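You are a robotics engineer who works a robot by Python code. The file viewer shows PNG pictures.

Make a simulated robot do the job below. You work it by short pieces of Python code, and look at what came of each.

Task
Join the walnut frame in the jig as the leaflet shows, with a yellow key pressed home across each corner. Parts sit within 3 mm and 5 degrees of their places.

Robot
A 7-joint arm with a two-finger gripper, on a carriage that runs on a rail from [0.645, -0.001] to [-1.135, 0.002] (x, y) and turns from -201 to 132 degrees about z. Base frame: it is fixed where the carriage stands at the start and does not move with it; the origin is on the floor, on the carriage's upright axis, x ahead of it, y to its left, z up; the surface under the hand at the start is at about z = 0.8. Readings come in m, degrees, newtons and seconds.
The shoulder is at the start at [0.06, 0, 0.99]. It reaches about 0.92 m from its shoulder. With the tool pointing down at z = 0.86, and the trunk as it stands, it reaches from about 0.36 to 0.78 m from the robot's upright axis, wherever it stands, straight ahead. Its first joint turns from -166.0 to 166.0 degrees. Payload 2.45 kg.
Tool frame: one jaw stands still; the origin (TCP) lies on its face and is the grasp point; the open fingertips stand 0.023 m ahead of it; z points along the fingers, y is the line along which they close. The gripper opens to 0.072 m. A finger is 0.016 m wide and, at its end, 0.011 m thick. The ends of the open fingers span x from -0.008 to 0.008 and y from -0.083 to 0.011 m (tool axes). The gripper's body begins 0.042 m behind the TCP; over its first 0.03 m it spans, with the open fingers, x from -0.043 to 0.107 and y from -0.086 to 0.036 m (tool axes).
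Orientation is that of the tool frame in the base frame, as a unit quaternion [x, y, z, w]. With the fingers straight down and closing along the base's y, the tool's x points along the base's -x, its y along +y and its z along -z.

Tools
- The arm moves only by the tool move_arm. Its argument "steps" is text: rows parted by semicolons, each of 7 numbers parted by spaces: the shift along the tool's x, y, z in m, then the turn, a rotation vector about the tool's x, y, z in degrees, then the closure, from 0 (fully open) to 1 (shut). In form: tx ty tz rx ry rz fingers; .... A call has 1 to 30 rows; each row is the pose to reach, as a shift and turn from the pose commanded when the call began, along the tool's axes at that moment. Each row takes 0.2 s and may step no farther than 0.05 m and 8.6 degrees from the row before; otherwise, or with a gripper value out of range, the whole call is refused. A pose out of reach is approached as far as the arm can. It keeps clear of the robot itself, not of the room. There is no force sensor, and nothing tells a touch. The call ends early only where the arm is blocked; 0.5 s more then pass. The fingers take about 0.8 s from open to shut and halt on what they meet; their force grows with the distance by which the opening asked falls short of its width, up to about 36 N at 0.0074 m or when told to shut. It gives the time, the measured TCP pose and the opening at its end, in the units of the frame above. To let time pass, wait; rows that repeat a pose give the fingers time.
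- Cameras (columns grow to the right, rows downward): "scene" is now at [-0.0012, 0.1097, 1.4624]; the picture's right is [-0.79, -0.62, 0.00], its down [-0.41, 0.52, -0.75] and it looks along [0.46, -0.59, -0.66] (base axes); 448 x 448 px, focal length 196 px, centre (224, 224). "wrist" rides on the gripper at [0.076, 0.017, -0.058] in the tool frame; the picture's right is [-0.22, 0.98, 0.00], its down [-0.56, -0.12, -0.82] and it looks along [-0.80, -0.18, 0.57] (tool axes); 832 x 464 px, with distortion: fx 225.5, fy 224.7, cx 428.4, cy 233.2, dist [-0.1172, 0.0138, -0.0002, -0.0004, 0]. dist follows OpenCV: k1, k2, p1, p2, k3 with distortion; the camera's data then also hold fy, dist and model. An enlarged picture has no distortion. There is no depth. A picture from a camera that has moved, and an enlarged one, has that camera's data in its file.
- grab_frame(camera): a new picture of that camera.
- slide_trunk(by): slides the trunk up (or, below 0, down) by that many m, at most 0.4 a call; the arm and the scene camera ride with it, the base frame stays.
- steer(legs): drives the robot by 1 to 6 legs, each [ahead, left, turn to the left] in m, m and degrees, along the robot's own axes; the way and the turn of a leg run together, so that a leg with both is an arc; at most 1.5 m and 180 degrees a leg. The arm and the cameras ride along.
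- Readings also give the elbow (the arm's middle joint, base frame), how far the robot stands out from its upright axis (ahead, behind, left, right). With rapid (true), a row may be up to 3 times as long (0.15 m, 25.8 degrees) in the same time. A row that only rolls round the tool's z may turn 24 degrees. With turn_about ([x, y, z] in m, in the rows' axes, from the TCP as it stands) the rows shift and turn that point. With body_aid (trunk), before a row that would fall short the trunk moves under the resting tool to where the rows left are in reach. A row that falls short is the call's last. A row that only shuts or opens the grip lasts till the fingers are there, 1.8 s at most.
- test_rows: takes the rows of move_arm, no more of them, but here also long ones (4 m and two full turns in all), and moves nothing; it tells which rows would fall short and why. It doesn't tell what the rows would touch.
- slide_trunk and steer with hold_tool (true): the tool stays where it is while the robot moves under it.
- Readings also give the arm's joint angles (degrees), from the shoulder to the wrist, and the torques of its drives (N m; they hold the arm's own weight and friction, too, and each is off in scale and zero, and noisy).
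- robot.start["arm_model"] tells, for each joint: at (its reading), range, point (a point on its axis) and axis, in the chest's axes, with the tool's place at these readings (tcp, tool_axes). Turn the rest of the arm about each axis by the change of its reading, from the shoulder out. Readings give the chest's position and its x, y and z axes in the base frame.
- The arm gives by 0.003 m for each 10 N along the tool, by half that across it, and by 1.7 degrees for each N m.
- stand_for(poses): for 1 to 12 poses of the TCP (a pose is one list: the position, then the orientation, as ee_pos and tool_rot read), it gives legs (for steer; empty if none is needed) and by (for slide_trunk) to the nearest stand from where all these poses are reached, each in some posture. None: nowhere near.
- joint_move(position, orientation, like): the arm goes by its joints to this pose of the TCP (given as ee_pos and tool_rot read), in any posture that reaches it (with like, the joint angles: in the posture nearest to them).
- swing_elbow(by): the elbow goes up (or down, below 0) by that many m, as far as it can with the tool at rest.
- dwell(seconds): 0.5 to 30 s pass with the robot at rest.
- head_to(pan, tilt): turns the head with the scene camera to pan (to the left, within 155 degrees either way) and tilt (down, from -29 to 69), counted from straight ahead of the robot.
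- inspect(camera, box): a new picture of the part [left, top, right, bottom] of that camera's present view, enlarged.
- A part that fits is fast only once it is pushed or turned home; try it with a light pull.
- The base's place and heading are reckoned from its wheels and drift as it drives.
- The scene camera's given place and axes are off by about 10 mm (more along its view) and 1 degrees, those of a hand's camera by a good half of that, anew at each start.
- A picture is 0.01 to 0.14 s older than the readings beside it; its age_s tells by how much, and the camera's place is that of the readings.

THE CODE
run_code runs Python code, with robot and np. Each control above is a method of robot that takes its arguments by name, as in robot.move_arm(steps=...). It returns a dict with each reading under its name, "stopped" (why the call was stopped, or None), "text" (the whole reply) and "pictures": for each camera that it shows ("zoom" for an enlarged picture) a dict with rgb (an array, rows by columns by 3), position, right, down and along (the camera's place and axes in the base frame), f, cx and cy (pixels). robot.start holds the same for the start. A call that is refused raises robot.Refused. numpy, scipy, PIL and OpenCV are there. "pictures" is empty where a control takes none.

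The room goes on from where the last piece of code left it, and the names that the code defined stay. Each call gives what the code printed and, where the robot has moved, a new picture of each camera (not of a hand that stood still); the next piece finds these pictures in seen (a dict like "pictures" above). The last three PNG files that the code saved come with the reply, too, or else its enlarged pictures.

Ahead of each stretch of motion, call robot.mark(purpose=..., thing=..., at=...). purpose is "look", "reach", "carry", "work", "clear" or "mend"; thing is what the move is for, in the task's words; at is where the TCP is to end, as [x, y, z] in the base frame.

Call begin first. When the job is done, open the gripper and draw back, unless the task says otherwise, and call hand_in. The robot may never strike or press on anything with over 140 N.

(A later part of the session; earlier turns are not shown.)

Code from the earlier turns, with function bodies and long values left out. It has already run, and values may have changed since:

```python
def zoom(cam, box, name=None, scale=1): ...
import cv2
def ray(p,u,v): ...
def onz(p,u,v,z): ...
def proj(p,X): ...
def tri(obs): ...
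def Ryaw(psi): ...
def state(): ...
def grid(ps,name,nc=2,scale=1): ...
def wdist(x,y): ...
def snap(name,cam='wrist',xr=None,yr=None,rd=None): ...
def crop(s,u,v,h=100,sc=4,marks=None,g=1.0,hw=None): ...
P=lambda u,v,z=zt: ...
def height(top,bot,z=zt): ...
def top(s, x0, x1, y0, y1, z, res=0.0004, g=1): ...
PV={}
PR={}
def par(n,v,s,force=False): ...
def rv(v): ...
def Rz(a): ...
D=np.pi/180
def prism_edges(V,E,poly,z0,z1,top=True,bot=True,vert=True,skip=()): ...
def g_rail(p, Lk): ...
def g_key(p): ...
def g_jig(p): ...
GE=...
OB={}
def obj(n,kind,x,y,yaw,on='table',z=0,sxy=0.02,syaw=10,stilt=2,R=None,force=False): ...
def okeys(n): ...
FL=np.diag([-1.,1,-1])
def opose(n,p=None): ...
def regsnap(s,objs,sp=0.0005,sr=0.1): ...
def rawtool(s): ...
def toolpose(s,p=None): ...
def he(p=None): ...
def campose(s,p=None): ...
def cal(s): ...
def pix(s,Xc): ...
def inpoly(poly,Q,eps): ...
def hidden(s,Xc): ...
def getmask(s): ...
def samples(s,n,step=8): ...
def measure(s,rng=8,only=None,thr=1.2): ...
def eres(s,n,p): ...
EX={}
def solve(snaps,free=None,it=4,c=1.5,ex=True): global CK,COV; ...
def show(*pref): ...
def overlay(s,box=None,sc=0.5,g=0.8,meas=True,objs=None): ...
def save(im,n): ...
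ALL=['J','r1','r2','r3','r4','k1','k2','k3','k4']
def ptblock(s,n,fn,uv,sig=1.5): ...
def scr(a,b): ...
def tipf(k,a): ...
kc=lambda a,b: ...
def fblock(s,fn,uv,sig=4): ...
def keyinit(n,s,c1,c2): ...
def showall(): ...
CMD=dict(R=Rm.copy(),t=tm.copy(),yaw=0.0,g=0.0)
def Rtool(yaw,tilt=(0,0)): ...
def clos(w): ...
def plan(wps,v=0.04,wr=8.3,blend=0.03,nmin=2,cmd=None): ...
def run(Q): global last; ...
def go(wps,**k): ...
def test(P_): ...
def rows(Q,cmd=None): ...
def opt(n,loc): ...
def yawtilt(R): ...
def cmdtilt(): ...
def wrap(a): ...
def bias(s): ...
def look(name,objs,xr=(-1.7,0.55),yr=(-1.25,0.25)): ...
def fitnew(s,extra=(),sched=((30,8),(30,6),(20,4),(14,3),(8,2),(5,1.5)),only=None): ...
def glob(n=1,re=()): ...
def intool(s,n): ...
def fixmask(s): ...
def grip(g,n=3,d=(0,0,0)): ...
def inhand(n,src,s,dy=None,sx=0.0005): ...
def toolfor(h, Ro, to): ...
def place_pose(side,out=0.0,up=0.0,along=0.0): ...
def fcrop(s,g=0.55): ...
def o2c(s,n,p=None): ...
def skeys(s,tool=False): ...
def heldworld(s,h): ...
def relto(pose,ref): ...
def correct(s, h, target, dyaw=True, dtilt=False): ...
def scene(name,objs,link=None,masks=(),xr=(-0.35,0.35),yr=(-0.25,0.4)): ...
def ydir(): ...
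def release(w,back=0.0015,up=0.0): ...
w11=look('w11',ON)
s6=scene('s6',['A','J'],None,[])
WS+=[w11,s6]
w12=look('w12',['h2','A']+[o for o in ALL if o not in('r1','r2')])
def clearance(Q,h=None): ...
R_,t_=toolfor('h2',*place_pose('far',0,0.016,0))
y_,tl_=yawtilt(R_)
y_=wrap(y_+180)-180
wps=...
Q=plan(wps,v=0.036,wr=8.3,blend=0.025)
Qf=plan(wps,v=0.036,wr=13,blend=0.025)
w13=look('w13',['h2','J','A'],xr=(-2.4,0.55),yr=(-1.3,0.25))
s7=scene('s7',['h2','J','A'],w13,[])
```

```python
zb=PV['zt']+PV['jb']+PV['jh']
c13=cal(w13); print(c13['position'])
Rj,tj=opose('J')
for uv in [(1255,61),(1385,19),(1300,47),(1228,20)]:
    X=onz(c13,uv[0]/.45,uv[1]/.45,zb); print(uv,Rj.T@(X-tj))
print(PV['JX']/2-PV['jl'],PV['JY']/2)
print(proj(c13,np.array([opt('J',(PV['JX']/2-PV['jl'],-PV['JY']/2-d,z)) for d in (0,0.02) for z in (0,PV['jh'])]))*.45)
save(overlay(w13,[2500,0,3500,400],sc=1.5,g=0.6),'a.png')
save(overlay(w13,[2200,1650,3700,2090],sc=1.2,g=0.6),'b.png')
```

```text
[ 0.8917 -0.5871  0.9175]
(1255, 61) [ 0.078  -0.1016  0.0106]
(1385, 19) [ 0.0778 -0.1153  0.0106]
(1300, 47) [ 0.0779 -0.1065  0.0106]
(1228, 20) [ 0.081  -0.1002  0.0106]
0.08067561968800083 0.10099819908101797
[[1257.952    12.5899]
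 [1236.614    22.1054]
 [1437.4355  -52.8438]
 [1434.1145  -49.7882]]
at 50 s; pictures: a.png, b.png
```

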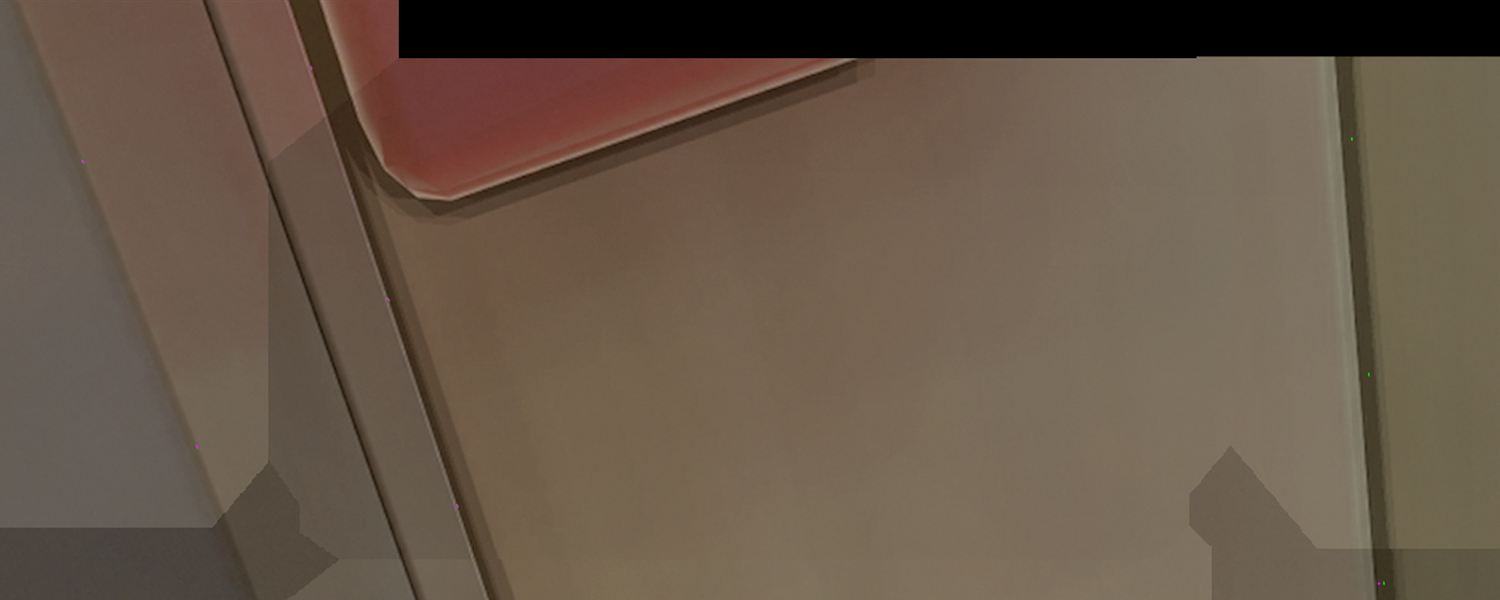

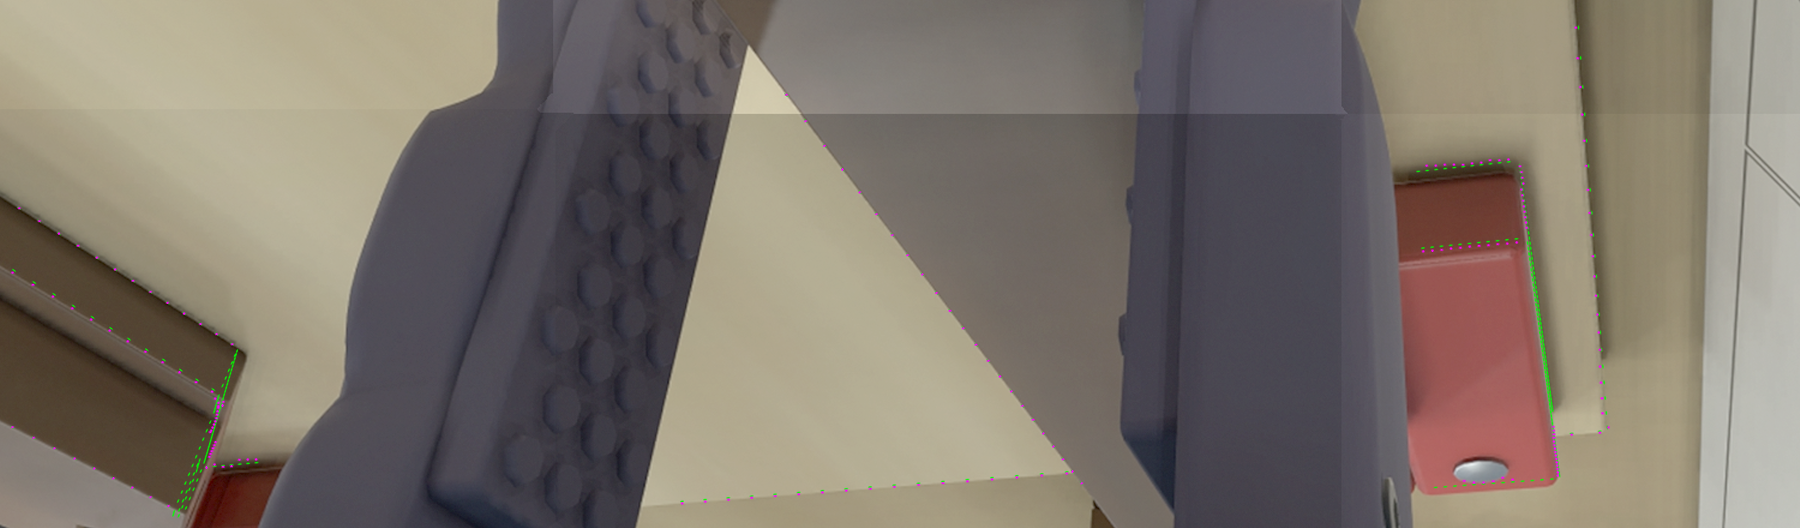

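```python
PV['w13_t0']+=0.0027; PV['w13_t2']+=0.0005
def lineblock(s,n,f0,f1,uvs,sig=3):
    def f(p):
        R,t=o2c(s,n,p); a,b=pix(s,np.array([f0(p),f1(p)])@R.T+t); d=(b-a)/np.linalg.norm(b-a)
        return (np.array(uvs)-a)@[-d[1],d[0]]/sig
    return (skeys(s,OB[n]['on']=='tool')+okeys(n),f)
EX['l13']=lineblock(w13,'J',lambda p:(p['JX']/2-p['jl'],-p['JY']/2,p['jh']*.85),lambda p:(p['JX']/2-p['jl'],-p['JY']/2-.02,p['jh']*.85),[(2500+455/1.5,200/1.5),(2500+850/1.5,63/1.5)],4)
s7['masks']=[[(180,60),(300,160),(530,560),(823,764),(823,0),(180,0)]]; s7.pop('mask',None)
WS+=[w13,s7]
for rng in (8,6,4,4):
    measure(w13,rng); measure(s7,4); print(solve(WS,it=2))
showall(); show('h2_','w13_','A_','J_')
print(relto(heldworld(w13,'h2'),place_pose('far')),bias(w13),relto(opose('A'),place_pose('near')))
grid([overlay(w13,[2200,1650,3700,2090],sc=1.2,g=0.6),overlay(w13,[0,400,1500,840],sc=1.2,g=0.6)],'a.png',1); save(overlay(s7,[180,140,340,260],sc=7,g=0.6),'b.png')
```

```text
0.3039172541049525
0.2995219763859625
0.2994697143318007
0.3000625045809348
he_r0 0.06 (0.04); he_t0 5.39 (0.28); he_r1 0.10 (0.06); he_t1 2.20 (0.41); he_r2 -0.56 (0.05); he_t2 -10.06 (0.50)
sc_r0 -0.64 (0.03); sc_t0 2.91 (0.57); sc_r1 -0.92 (0.04); sc_t1 1.14 (0.57); sc_r2 1.16 (0.04); sc_t2 3.87 (0.94)

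zt 799.33 (0.57); LL 259.34 (0.25); LS 199.28 (0.20); Wt 29.85 (0.04); Wb 35.86 (0.08); H 21.64 (0.03); Hl 7.47 (0.09); sd 13.91 (0.09); s0 21.57 (0.04); sm 7.27 (0.05); sb 14.20 (0.08); sl 12.79 (0.03); 
kl 24.75 (0.04); kw 12.37 (0.06); km 6.22 (0.08); kh 19.35 (0.04); 
JX 262.38 (0.28); JY 202.05 (0.24); jb 12.60 (0.14); jh 10.58 (0.06); jw 20.63 (0.07); jl 50.54 (0.10); jl2 45.63 (0.09); jm 28.60 (0.08); 
fw 7.71 (0.25); fd 0.58 (0.23); fz 23.14 (0.39); 
h2_x 0.22 (0.31); h2_y 0.18 (0.30); h2_a -0.18 (0.14); h2_z -25.27 (0.58); h2_b -0.07 (0.22); h2_c 0.27 (0.16)
w13_t0 1.44 (0.49); w13_r0 0.06 (0.06); w13_t1 0.33 (0.48); w13_r1 0.01 (0.05); w13_t2 -1.49 (0.26); w13_r2 0.08 (0.05)
A_x 809.41 (0.34); A_y -362.32 (0.34); A_a -0.07 (0.06)
J_x 809.50 (0.33); J_y -461.89 (0.32); J_a -0.15 (0.05)

(array([-2.37,  1.46, 16.17]), array([-0.2 ,  0.31,  0.03])) (array([ 0.0018, -0.0005,  0.0006]), np.float64(0.40038662881335085), array([ 0.13 , -0.044])) (array([-0.35, -0.08,  0.  ]), array([0.  , 0.  , 0.08]))
at 50 s; pictures: a.png, b.png
```

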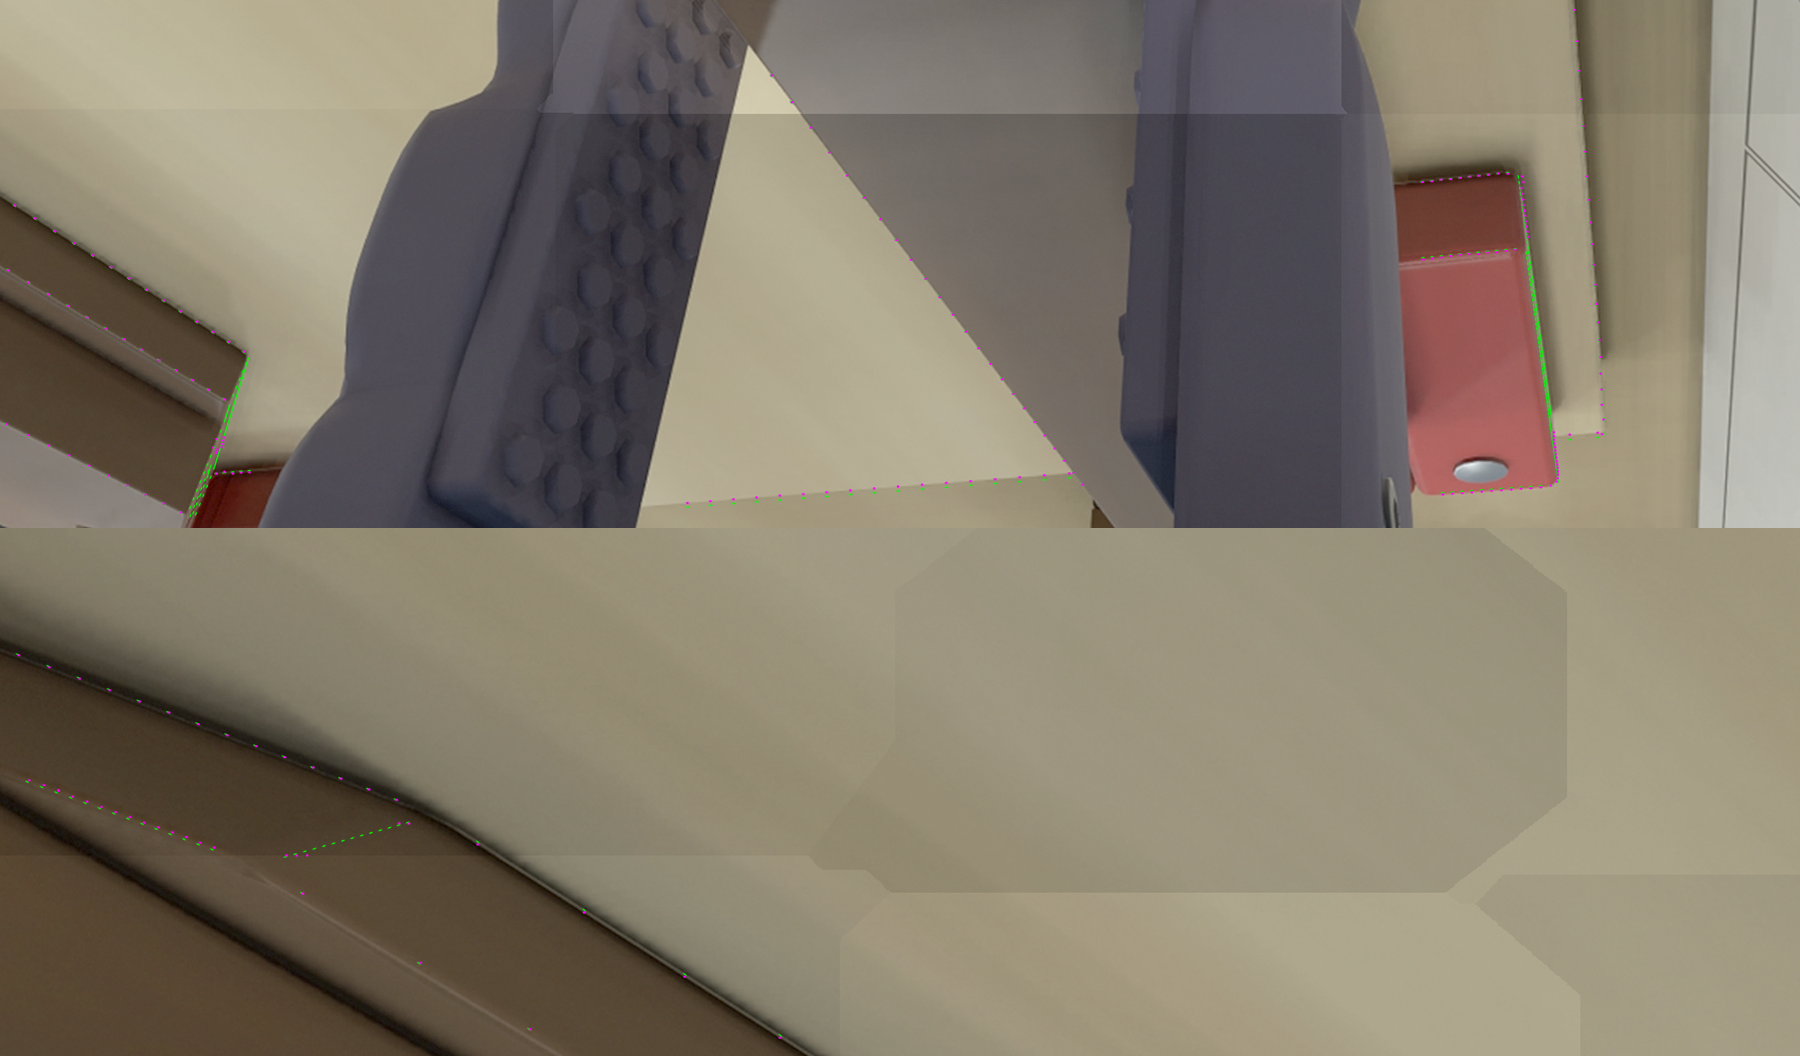

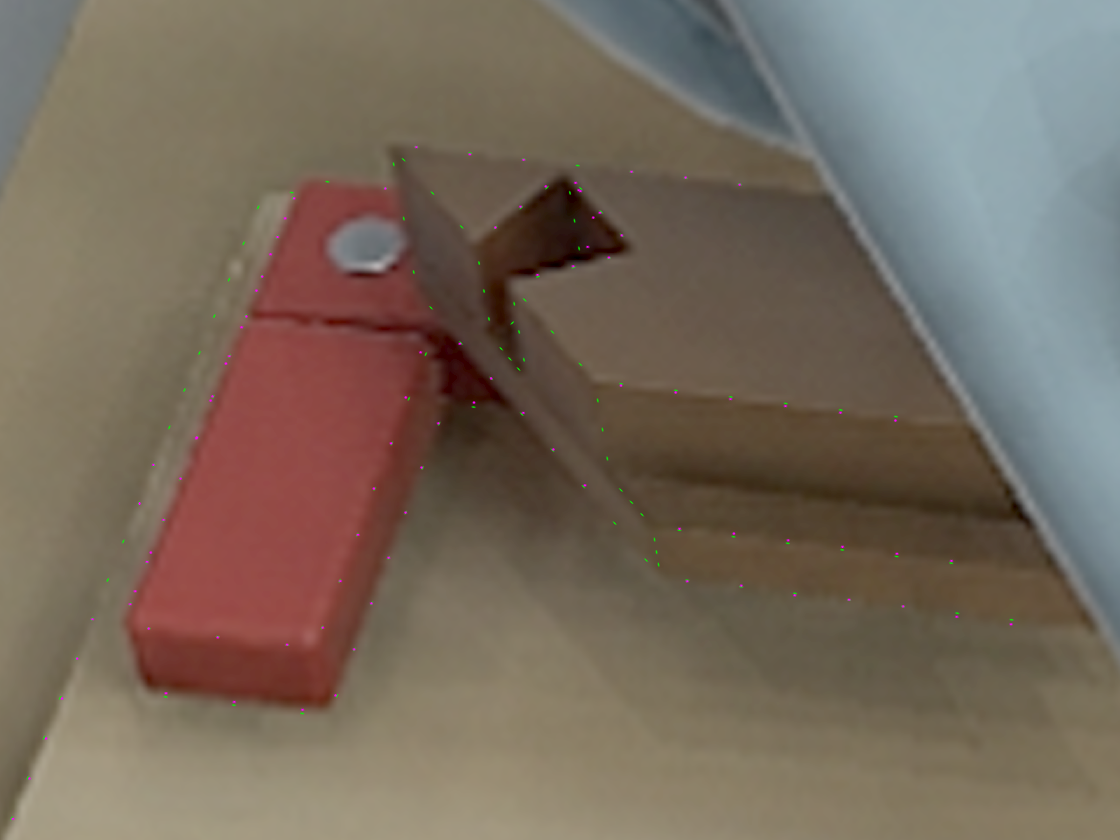

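```python
tg=lambda up,out=0.0005: place_pose('far',out,up,0.0004)
wp=correct(w13,'h2',tg(0.0010,0.0002),dtilt=False); print(wp)
r=go([(np.r_[wp[0][:2],CMD['t'][2]-0.001],)+wp[1:],wp],v=0.006,blend=0.001)
w14=look('w14',['h2','J','A'],xr=(-2.4,0.55),yr=(-1.3,0.25))
def seed(s,prev):
    # start from the last snapshot's error against its command
    b=bias(prev); R,t=rawtool(s); d=s['cmd']['t']+b[0]-t
    for i in range(3): PV['%s_t%d'%(s['name'],i)]=d[i]
seed(w14,w13); print(fitnew(w14,['h2'],sched=((20,6),(14,3),(8,2),(5,1.5))))
s8=scene('s8',['h2','J','A'],w14,s7['masks']); measure(s8,4); WS+=[w14,s8]; print(glob(2,[s8,w14])); show('h2_')
print(relto(heldworld(w14,'h2'),place_pose('far')),bias(w14))
save(overlay(w14,sc=0.45,g=0.6),'a.png'); save(overlay(s8,[180,140,340,260],sc=7,g=0.6),'b.png')
```

```text
(array([ 0.8072, -0.5611,  0.8376]), np.float64(-180.36917206934112), 1.0, array([0., 0.]))
rows 5 t 51.5 stopped None cmd [ 0.8072 -0.5611  0.8376] -180.37 | cam-cmd mm [-1.2 -0.1  0.4] ee-cmd [0.7 0.6 0.9] rot [ 0.2   0.01 -0.06] w 0.0354 
  q [-34.2, 53.0, -34.6, 89.8, 21.6, 57.5, 76.0] tq [0.31, -25.46, -4.27, -5.93, 0.05, 0.08, 0.04] trunk [-0.473, 0.117]
0.2680506903922197
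0.2978240137894011
h2_x -0.27 (0.27); h2_y 0.26 (0.27); h2_a -0.23 (0.11); h2_z -25.16 (0.55); h2_b -0.03 (0.18); h2_c 0.37 (0.13)

(array([ 0.43, -0.24,  1.28]), array([-0.21,  0.38, -0.38])) (array([0.0009, 0.0002, 0.001 ]), np.float64(0.06355671599931156), array([ 0.1759, -0.0059]))
at 51 s; pictures: scene, wrist, a.png, b.png
```

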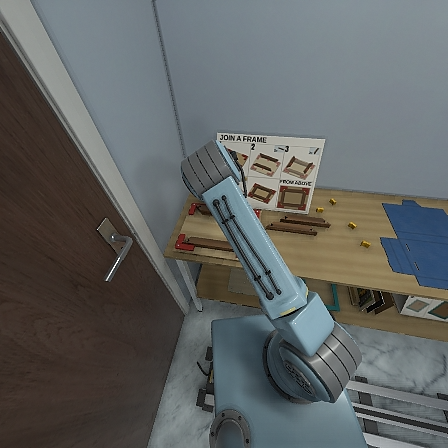

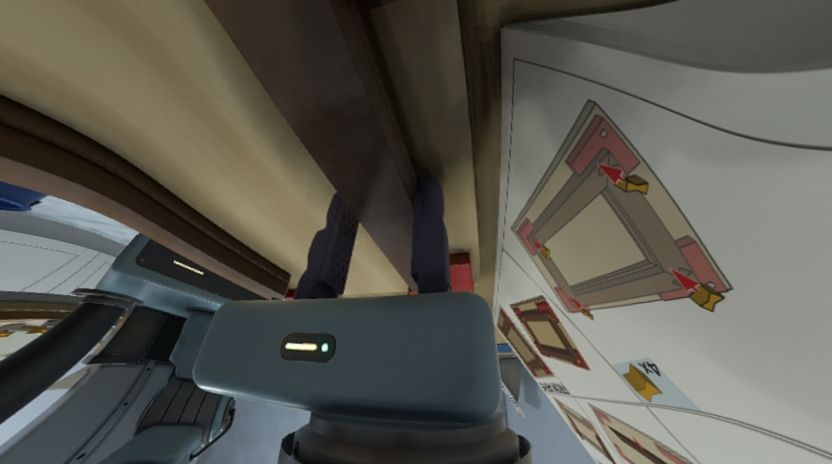

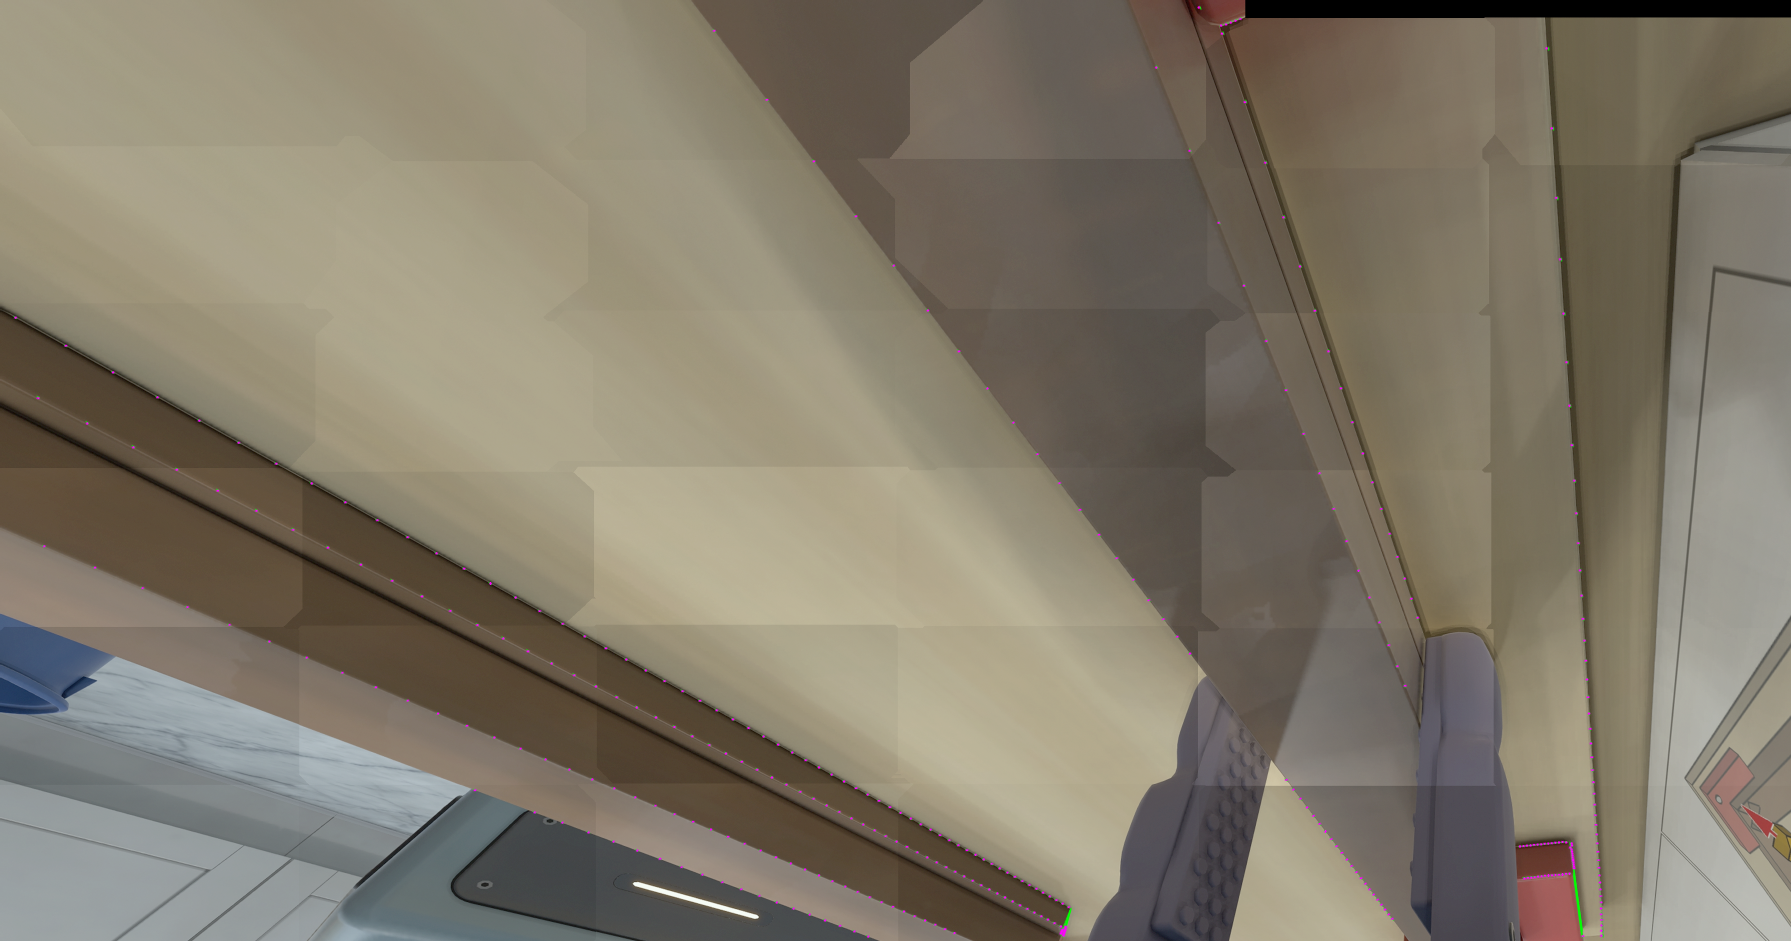

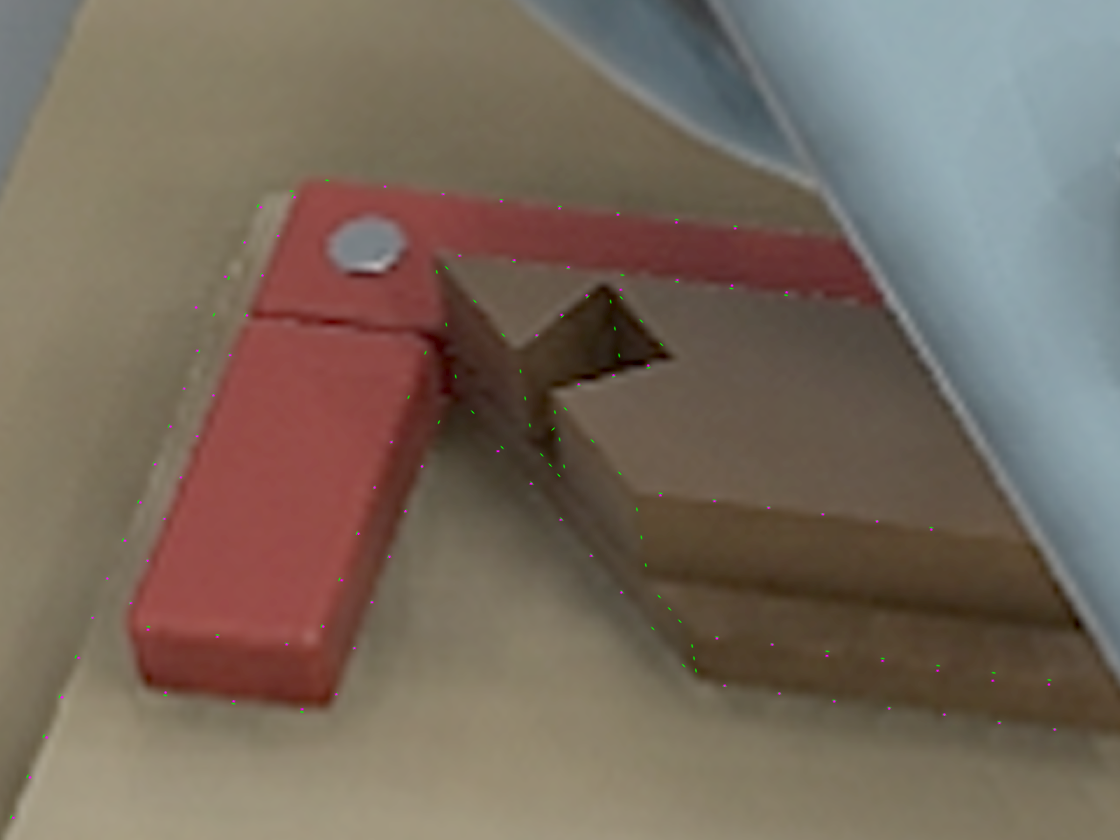

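```python
wp=correct(w14,'h2',tg(0.0,0.0005)); print(wp)
r=go([wp],v=0.006,nmin=3)
w15=look('w15',['h2','J','A'],xr=(-2.4,0.55),yr=(-1.3,0.25))
seed(w15,w14); 
obj('h2b','L',PV['h2_x'],PV['h2_y'],PV['h2_a']/D,on='tool',z=PV['h2_z'],sxy=0.0004,syaw=0.5,stilt=0.5,force=True); w15['objs']=['h2b','J','A']
EX['h2link']=(['h2_x','h2b_x'],lambda p:np.array([(p['h2_x']-p['h2b_x'])/0.0001]))
print(fitnew(w15,['h2b'],sched=((20,6),(14,3),(8,2),(5,1.5))))
s9=scene('s9',['h2b','J','A'],w15,s7['masks']); measure(s9,4); WS+=[w15,s9]; print(glob(2,[s9,w15])); show('h2b_')
print(relto(heldworld(w15,'h2b'),place_pose('far')),bias(w15),relto(opose('A'),place_pose('near')))
save(overlay(s9,[180,140,340,260],sc=7,g=0.6),'b.png')
```

```text
(array([ 0.8073, -0.5619,  0.8363]), np.float64(-179.99133878643119), 1.0, array([0., 0.]))
rows 3 t 52.3 stopped None cmd [ 0.8073 -0.5619  0.8363] -179.99 | cam-cmd mm [-2.6  1.2 -0. ] ee-cmd [ 0.6 -0.   0.9] rot [ 0.21 -0.07 -0.2 ] w 0.0354 
  q [-34.0, 53.2, -34.5, 89.7, 21.6, 57.5, 75.8] tq [1.16, -25.47, -4.81, -5.67, -0.07, -0.22, 0.11] trunk [-0.473, 0.117]
0.17392506195010837
0.2952520816348059
h2b_x -0.45 (0.22); h2b_y 0.27 (0.23); h2b_a -0.23 (0.15); h2b_z -25.15 (0.33); h2b_b -0.06 (0.25); h2b_c 0.34 (0.18)

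(array([ 0.66,  0.23, -0.37]), array([-0.29,  0.31, -0.18])) (array([0.0002, 0.0005, 0.0007]), np.float64(-0.13085954080429474), array([0.2268, 0.0201])) (array([-0.35, -0.09,  0.  ]), array([0.  , 0.  , 0.08]))
at 52 s; pictures: scene, wrist, b.png
```

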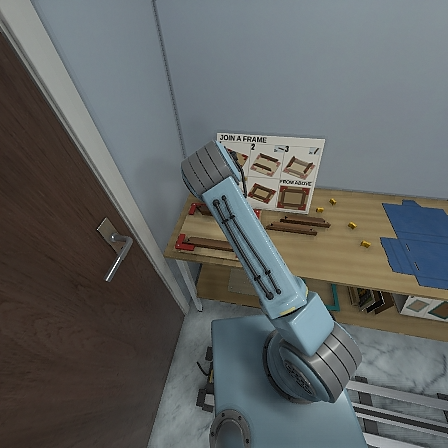

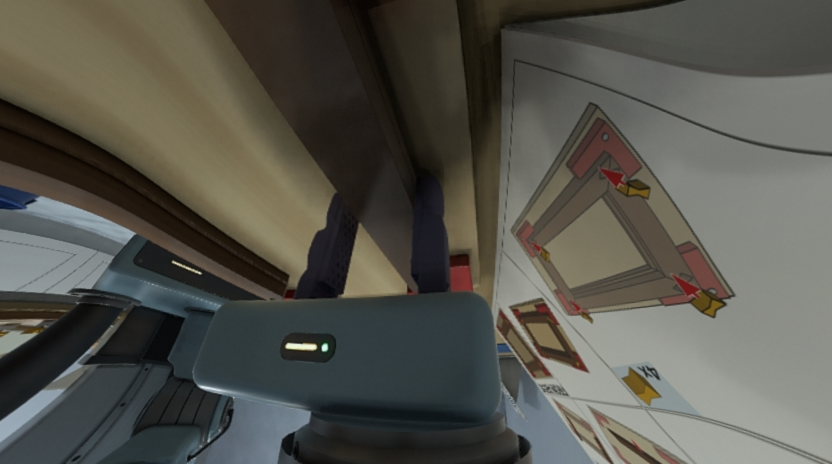

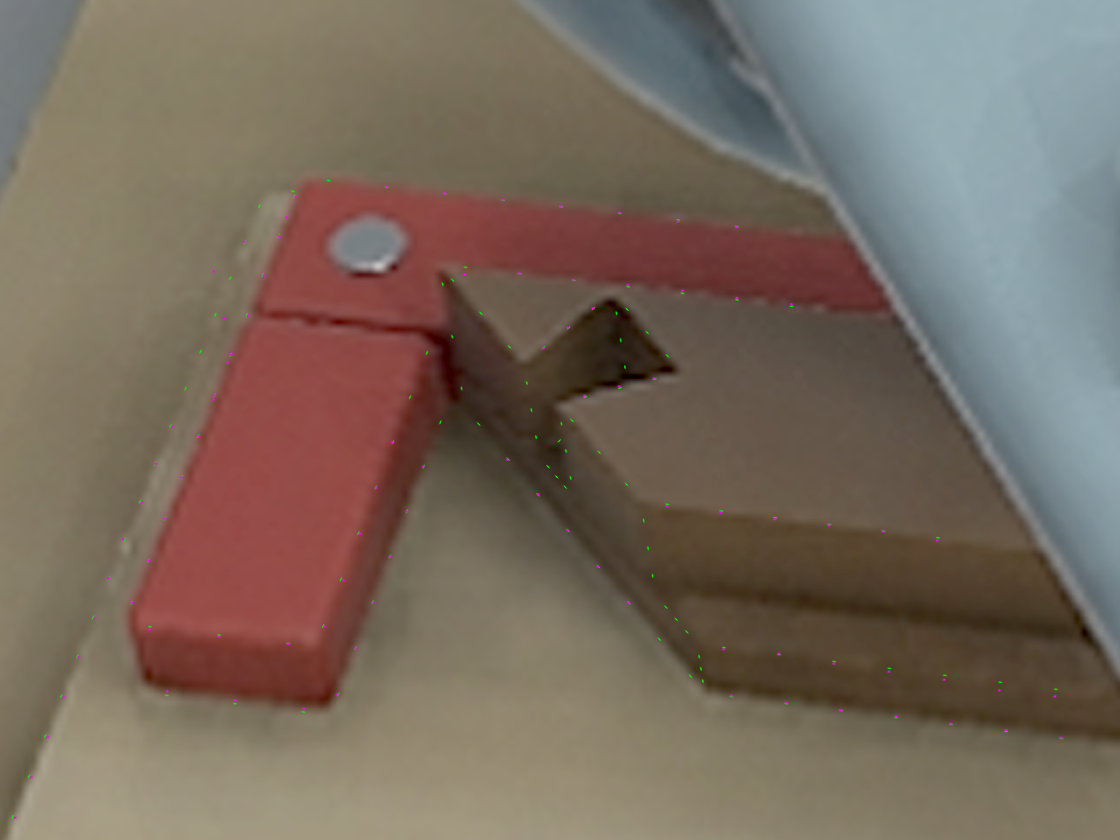

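```python
Rw,tw=heldworld(w15,'h2b'); obj('B','L',tw[0],tw[1],yawtilt(Rw@FL)[0],on='jig',sxy=0.003,syaw=1,force=True)
def fingergap(pos,yaw,w,objs):
    R=Rtool(yaw); out={}
    for nm,y0,y1 in (('fix',0,0.011),('mov',-w-0.011,-w)):
        e=np.linspace(0,1,20); pts=np.array([(x,y,0.023) for x in(-.008,.008) for y in y0+e*(y1-y0)]+[(x,y,0.023) for y in(y0,y1) for x in -.008+.016*e])@R.T+pos
        for n in objs:
            Ro,to=opose(n); q=((pts-to)@Ro)
            for poly,z0,z1 in GE[OB[n]['kind']][0](PV)[2]:
                if z1<q[0,2]: continue
                c=np.array(poly,np.float32)*1000
                d=min(-cv2.pointPolygonTest(c,(float(a*1000),float(b*1000)),True) for a,b in q[:,:2])
                out[nm+'-'+n]=round(min(out.get(nm+'-'+n,99),d),1)
    return out
g4=opt('r4',(-0.023,-PV['Wb']-0.0027,0.026)); y4=PV['r4_a']/D-180; print(g4,y4,fingergap(g4,y4,0.0415,['r3','r4','k3']))
robot.mark(purpose='clear', thing='second long walnut rail', at=[float(x) for x in CMD['t']+[0,-0.0015,0.04]])
r=release(0.041)
robot.mark(purpose='reach', thing='first short walnut rail', at=[float(x) for x in g4])
hov=g4+[0,0,0.025]
Q=plan([(CMD['t']+[0,0,0.042],CMD['yaw'],clos(0.041)),(hov+[0.01,0,0.025],y4,clos(0.041)),(hov,y4,clos(0.041))],v=0.04,blend=0.016); print(Q[:,:3],clearance(Q),clearance([np.r_[g4,y4,0,0,0]]))
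r=run(Q)
ON=['r3','r4','k1','k2','k3','k4']
w16=look('w16',ON,xr=(-1.7,1.2)); print(fitnew(w16)); print(bias(w16),intool(w16,'r4'))
s10=scene('s10',['A','B','J'],None,[])
for rng in (5,3): measure(s10,rng); solve([s10],free=lambda k:k[:2] in('A_','B_'),ex=False)
print(relto(opose('A'),place_pose('near')),relto(opose('B'),place_pose('far')))
save(overlay(w16,sc=0.4),'a.png'); save(overlay(s10,[80,120,680,560],sc=2),'b.png')
```

```text
[ 0.4455 -0.5866  0.8256] -180.17021008582353 {'fix-r3': 52.7, 'fix-r4': 2.7, 'fix-k3': 42.0, 'mov-r3': 5.2, 'mov-r4': 2.9, 'mov-k3': 88.5}
rows 3 t 53.6 stopped None cmd [ 0.8073 -0.5634  0.8363] -179.99 | cam-cmd mm [-0.7 -1.   1.3] ee-cmd [ 1.3 -0.   0.4] rot [ 0.14  0.01 -0.25] w 0.0414 
  q [-33.9, 53.4, -34.5, 89.2, 21.4, 57.8, 75.8] tq [0.51, -25.44, -3.78, -5.68, 0.01, 0.12, -0.06] trunk [-0.473, 0.117]
[[ 0.8073 -0.5634  0.8512]
 [ 0.7958 -0.5641  0.8779]
 [ 0.7587 -0.5666  0.8779]
 [ 0.7215 -0.569   0.8777]
 [ 0.6843 -0.5715  0.8774]
 [ 0.6472 -0.5739  0.8771]
 [ 0.61   -0.5764  0.8768]
 [ 0.5729 -0.5788  0.8765]
 [ 0.5357 -0.5813  0.8762]
 [ 0.4985 -0.5837  0.876 ]
 [ 0.4615 -0.5861  0.8745]
 [ 0.4483 -0.5866  0.8575]
 [ 0.4455 -0.5866  0.8506]] [('leaflet 0.028', 'xmax 0.914', 'zmin 0.893')] [('leaflet 0.015', 'xmax 0.553', 'zmin 0.868')]
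rows 13 t 56.7 stopped None cmd [ 0.4455 -0.5866  0.8506] -180.17 | cam-cmd mm [-0.5 -1.8  0.1] ee-cmd [ 0.5 -0.6 -0.8] rot [-0.01 -0.04  0.06] w 0.0414 
  q [4.0, 47.1, -31.5, 98.6, 19.9, 51.4, 40.1] tq [-0.05, -24.04, -3.44, -5.36, -0.02, 0.02, 0.01] trunk [-0.473, 0.117]
0.695770838166825
(array([-0.0003, -0.0009, -0.001 ]), np.float64(0.025267579311389454), array([ 0.0786, -0.0584])) (array([-0.0232, -0.0394, -0.0501]), array([ -0.0914,  -0.1237, 179.9747]))
(array([-0.35, -0.08,  0.  ]), array([0.  , 0.  , 0.12])) (array([0.59, 0.21, 0.  ]), array([ 0.  ,  0.  , -0.06]))
at 57 s; pictures: scene, wrist, a.png, b.png
```

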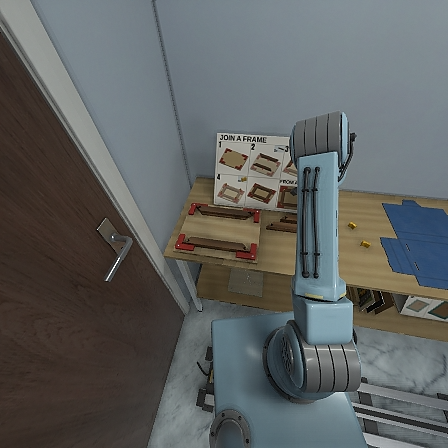

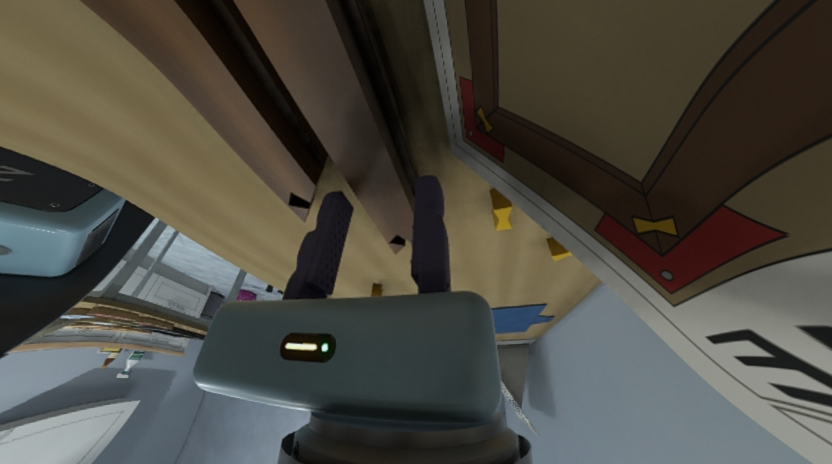

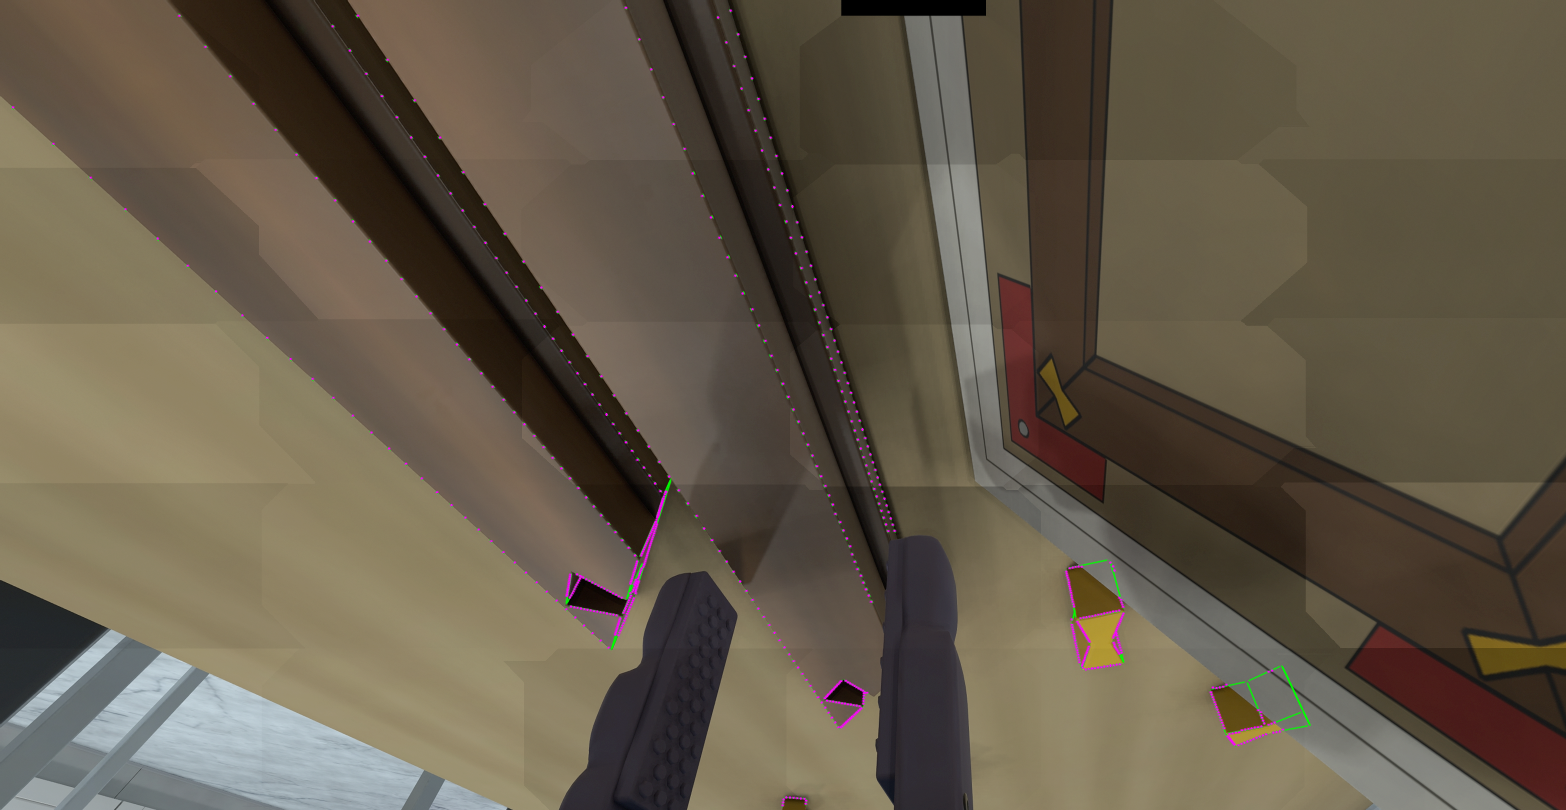

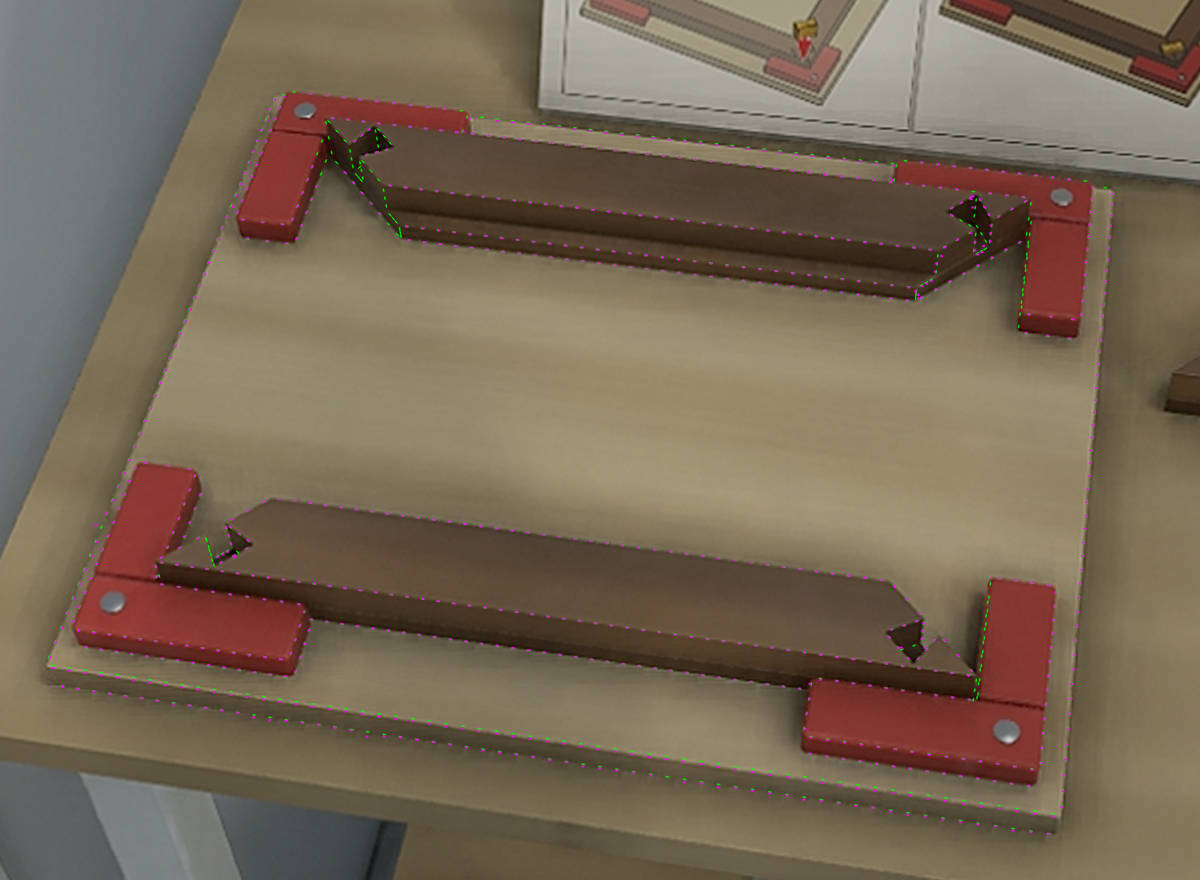

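```python
def campose(s,p=None):
    p=p or PV
    if s['cam']=='wrist':
        R,t=toolpose(s,p); Rh,th=he(p); return R@Rh,t+R@th
    R=np.stack([s['right'],s['down'],s['along']],1); n=s['name']
    return R@rv([p['sc_r%d'%i]+p.get('%s_r%d'%(n,i),0) for i in range(3)]),np.array(s['position'])+R@[p['sc_t%d'%i] for i in range(3)]
def skeys(s,tool=False):
    sk=lambda s:['%s_%s%d'%(s['name'],a,i) for a in 'rt' for i in range(3)]
    if s['cam']=='wrist': return ['he_%s%d'%(a,i) for a in 'rt' for i in range(3)]+([] if tool else sk(s))
    for i in range(2): par('%s_r%d'%(s['name'],i),0,0.03*D)
    return ['sc_%s%d'%(a,i) for a in 'rt' for i in range(3)]+['%s_r%d'%(s['name'],i) for i in range(2)]+(sk(s['link']) if tool else [])
w16['masks'].append([(2250,0),(2440,1200),(3500,2025),(3915,2025),(3915,0)]); w16.pop('mask',None); measure(w16,4)
s6['objs']=['A','J']; WS+=[w16,s10]
print(glob(2,[w16,s10])); showall(); show('s10_','s6_','r4_','r3_')
print(relto(opose('A'),place_pose('near')),relto(opose('B'),place_pose('far')))
b=bias(w16); g4=opt('r4',(-0.023,-PV['Wb']-0.0027,0.026)); print(b,g4)
r=go([(g4-b[0],y4,clos(0.041))],v=0.014)
w17=look('w17',['r3','r4','k3'],xr=(-1.7,0.55)); seed(w17,w16); print(fitnew(w17)); print(bias(w17),intool(w17,'r4'))
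save(overlay(w17,sc=0.4,g=0.6),'a.png')
```

```text
0.29503296987516014
he_r0 0.05 (0.03); he_t0 5.54 (0.21); he_r1 0.09 (0.05); he_t1 2.19 (0.30); he_r2 -0.56 (0.04); he_t2 -10.56 (0.33)
sc_r0 -0.61 (0.03); sc_t0 3.26 (0.52); sc_r1 -0.91 (0.04); sc_t1 1.46 (0.47); sc_r2 1.17 (0.04); sc_t2 3.69 (0.77)

zt 799.67 (0.41); LL 259.24 (0.23); LS 199.25 (0.18); Wt 29.84 (0.04); Wb 35.88 (0.06); H 21.63 (0.03); Hl 7.52 (0.06); sd 14.03 (0.09); s0 21.57 (0.03); sm 7.28 (0.05); sb 14.23 (0.07); sl 12.80 (0.02); 
kl 24.73 (0.03); kw 12.37 (0.05); km 6.22 (0.07); kh 19.34 (0.03); 
JX 262.27 (0.25); JY 202.10 (0.21); jb 12.61 (0.13); jh 10.57 (0.06); jw 20.62 (0.06); jl 50.54 (0.08); jl2 45.64 (0.08); jm 28.60 (0.07); 
fw 7.77 (0.24); fd 0.70 (0.22); fz 23.16 (0.33); 
s10_r0 0.00 (0.01); s10_r1 0.00 (0.01)
s6_r0 0.01 (0.01); s6_r1 0.00 (0.01)
r4_x 468.73 (0.23); r4_y -548.10 (0.23); r4_a -0.18 (0.05)
r3_x 525.46 (0.20); r3_y -499.02 (0.20); r3_a -0.37 (0.05)

(array([-0.38, -0.1 ,  0.  ]), array([0. , 0. , 0.1])) (array([0.69, 0.26, 0.  ]), array([ 0.  ,  0.  , -0.07]))
(array([-0.0001, -0.001 , -0.0008]), np.float64(0.029927356710572894), array([ 0.049 , -0.0572])) [ 0.4456 -0.5866  0.8257]
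rows 4 t 57.7 stopped None cmd [ 0.4457 -0.5856  0.8265] -180.17 | cam-cmd mm [-1.  -0.4 -0.6] ee-cmd [ 0.2 -0.9 -0.5] rot [ 0.1  -0.11  0.06] w 0.0414 
  q [4.9, 49.2, -30.1, 99.3, 22.5, 48.0, 39.6] tq [0.51, -24.47, -2.99, -4.76, 0.0, 0.03, -0.05] trunk [-0.473, 0.117]
0.5812224258766725
(array([-0.0003, -0.0005, -0.0011]), np.float64(0.014468873744931443), array([0.0068, 0.0056])) (array([-0.0232, -0.038 , -0.0258]), array([  0.0088,  -0.0106, 179.9749]))
at 58 s; pictures: scene, wrist, a.png
```

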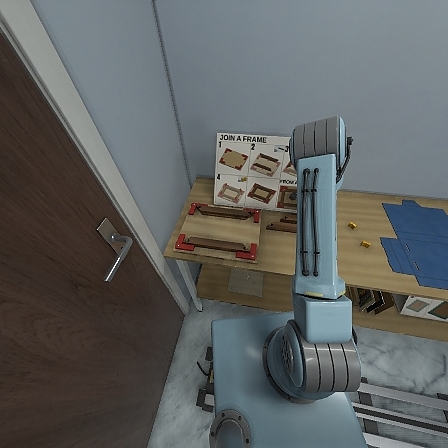

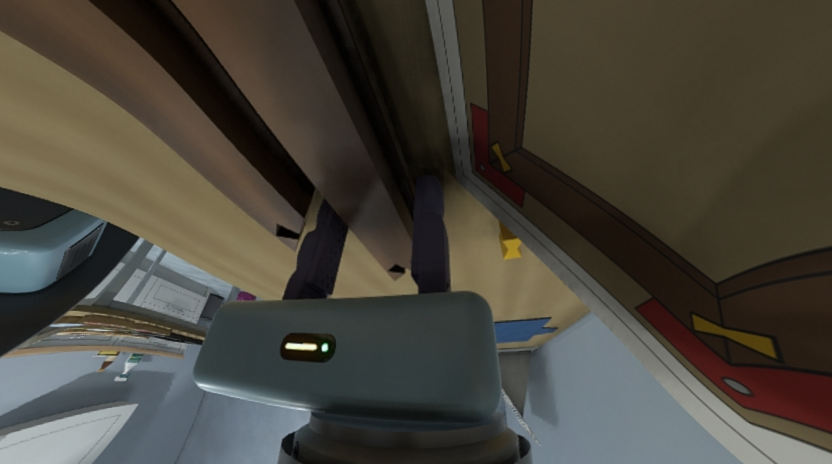

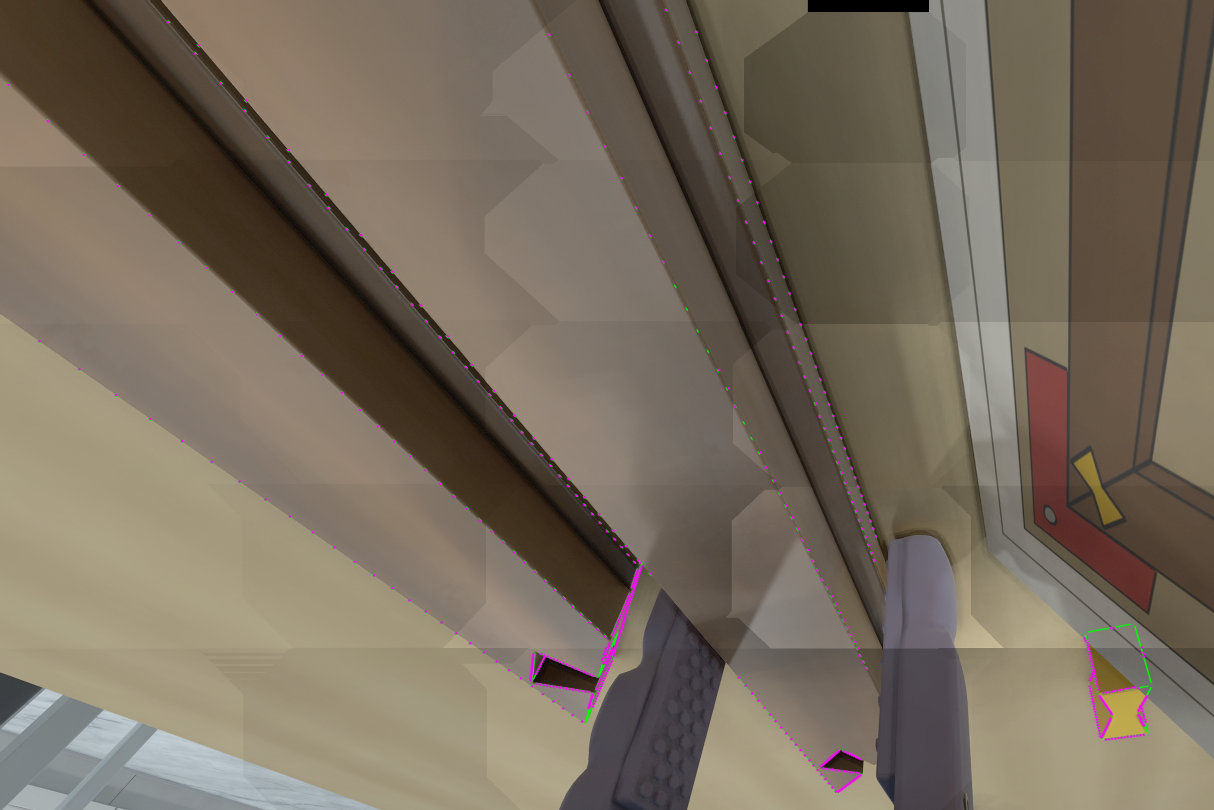

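```python
r=grip(1.0,3,(0,0.0017,0))
inhand('h4','r4',w17,dy=-PV['Wb']+0.0002,sx=0.0007)
PV['h4_b']=PV['h4_c']=0; PV['h4_a']=np.pi; PR['h4_a']=(np.pi,2*D)
robot.mark(purpose='carry', thing='first short walnut rail', at=[0.715,-0.439,0.838])
r=go([(CMD['t']+[0,0,0.035],CMD['yaw'],1)],v=0.016)
w18=look('w18',['h4','r3','k3'],xr=(-1.7,0.55)); seed(w18,w17); print(fitnew(w18,['h4'])); show('h4_'); print(bias(w18))
save(overlay(w18,sc=0.4,g=0.6),'a.png')
```

```text
rows 3 t 58.9 stopped None cmd [ 0.4457 -0.5839  0.8265] -180.17 | cam-cmd mm [ 2.1 -0.4 -0.9] ee-cmd [ 1.7 -0.6 -0.7] rot [ 0.   -0.16  0.  ] w 0.035 
  q [4.8, 49.0, -30.1, 99.7, 22.6, 47.8, 39.7] tq [0.84, -24.14, -2.89, -5.28, 0.07, -0.01, -0.05] trunk [-0.473, 0.117]
rows 5 t 60.3 stopped None cmd [ 0.4457 -0.5839  0.8615] -180.17 | cam-cmd mm [-2.6 -1.8 -0.5] ee-cmd [ 1.6  0.3 -0.4] rot [-0.11 -0.08  0.13] w 0.035 
  q [3.5, 45.6, -32.1, 99.4, 19.0, 52.0, 40.2] tq [0.12, -24.18, -3.55, -5.26, -0.11, 0.16, -0.01] trunk [-0.473, 0.117]
0.45529805437521753
h4_x -23.04 (0.45); h4_y -35.43 (0.14); h4_a 180.60 (0.11); h4_z -26.17 (0.24); h4_b 0.53 (0.33); h4_c -0.11 (0.18)

(array([-0.0002,  0.0006, -0.0003]), np.float64(0.023273696856108472), array([-0.1159, -0.1227]))
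at 60 s; pictures: scene, wrist, a.png
```

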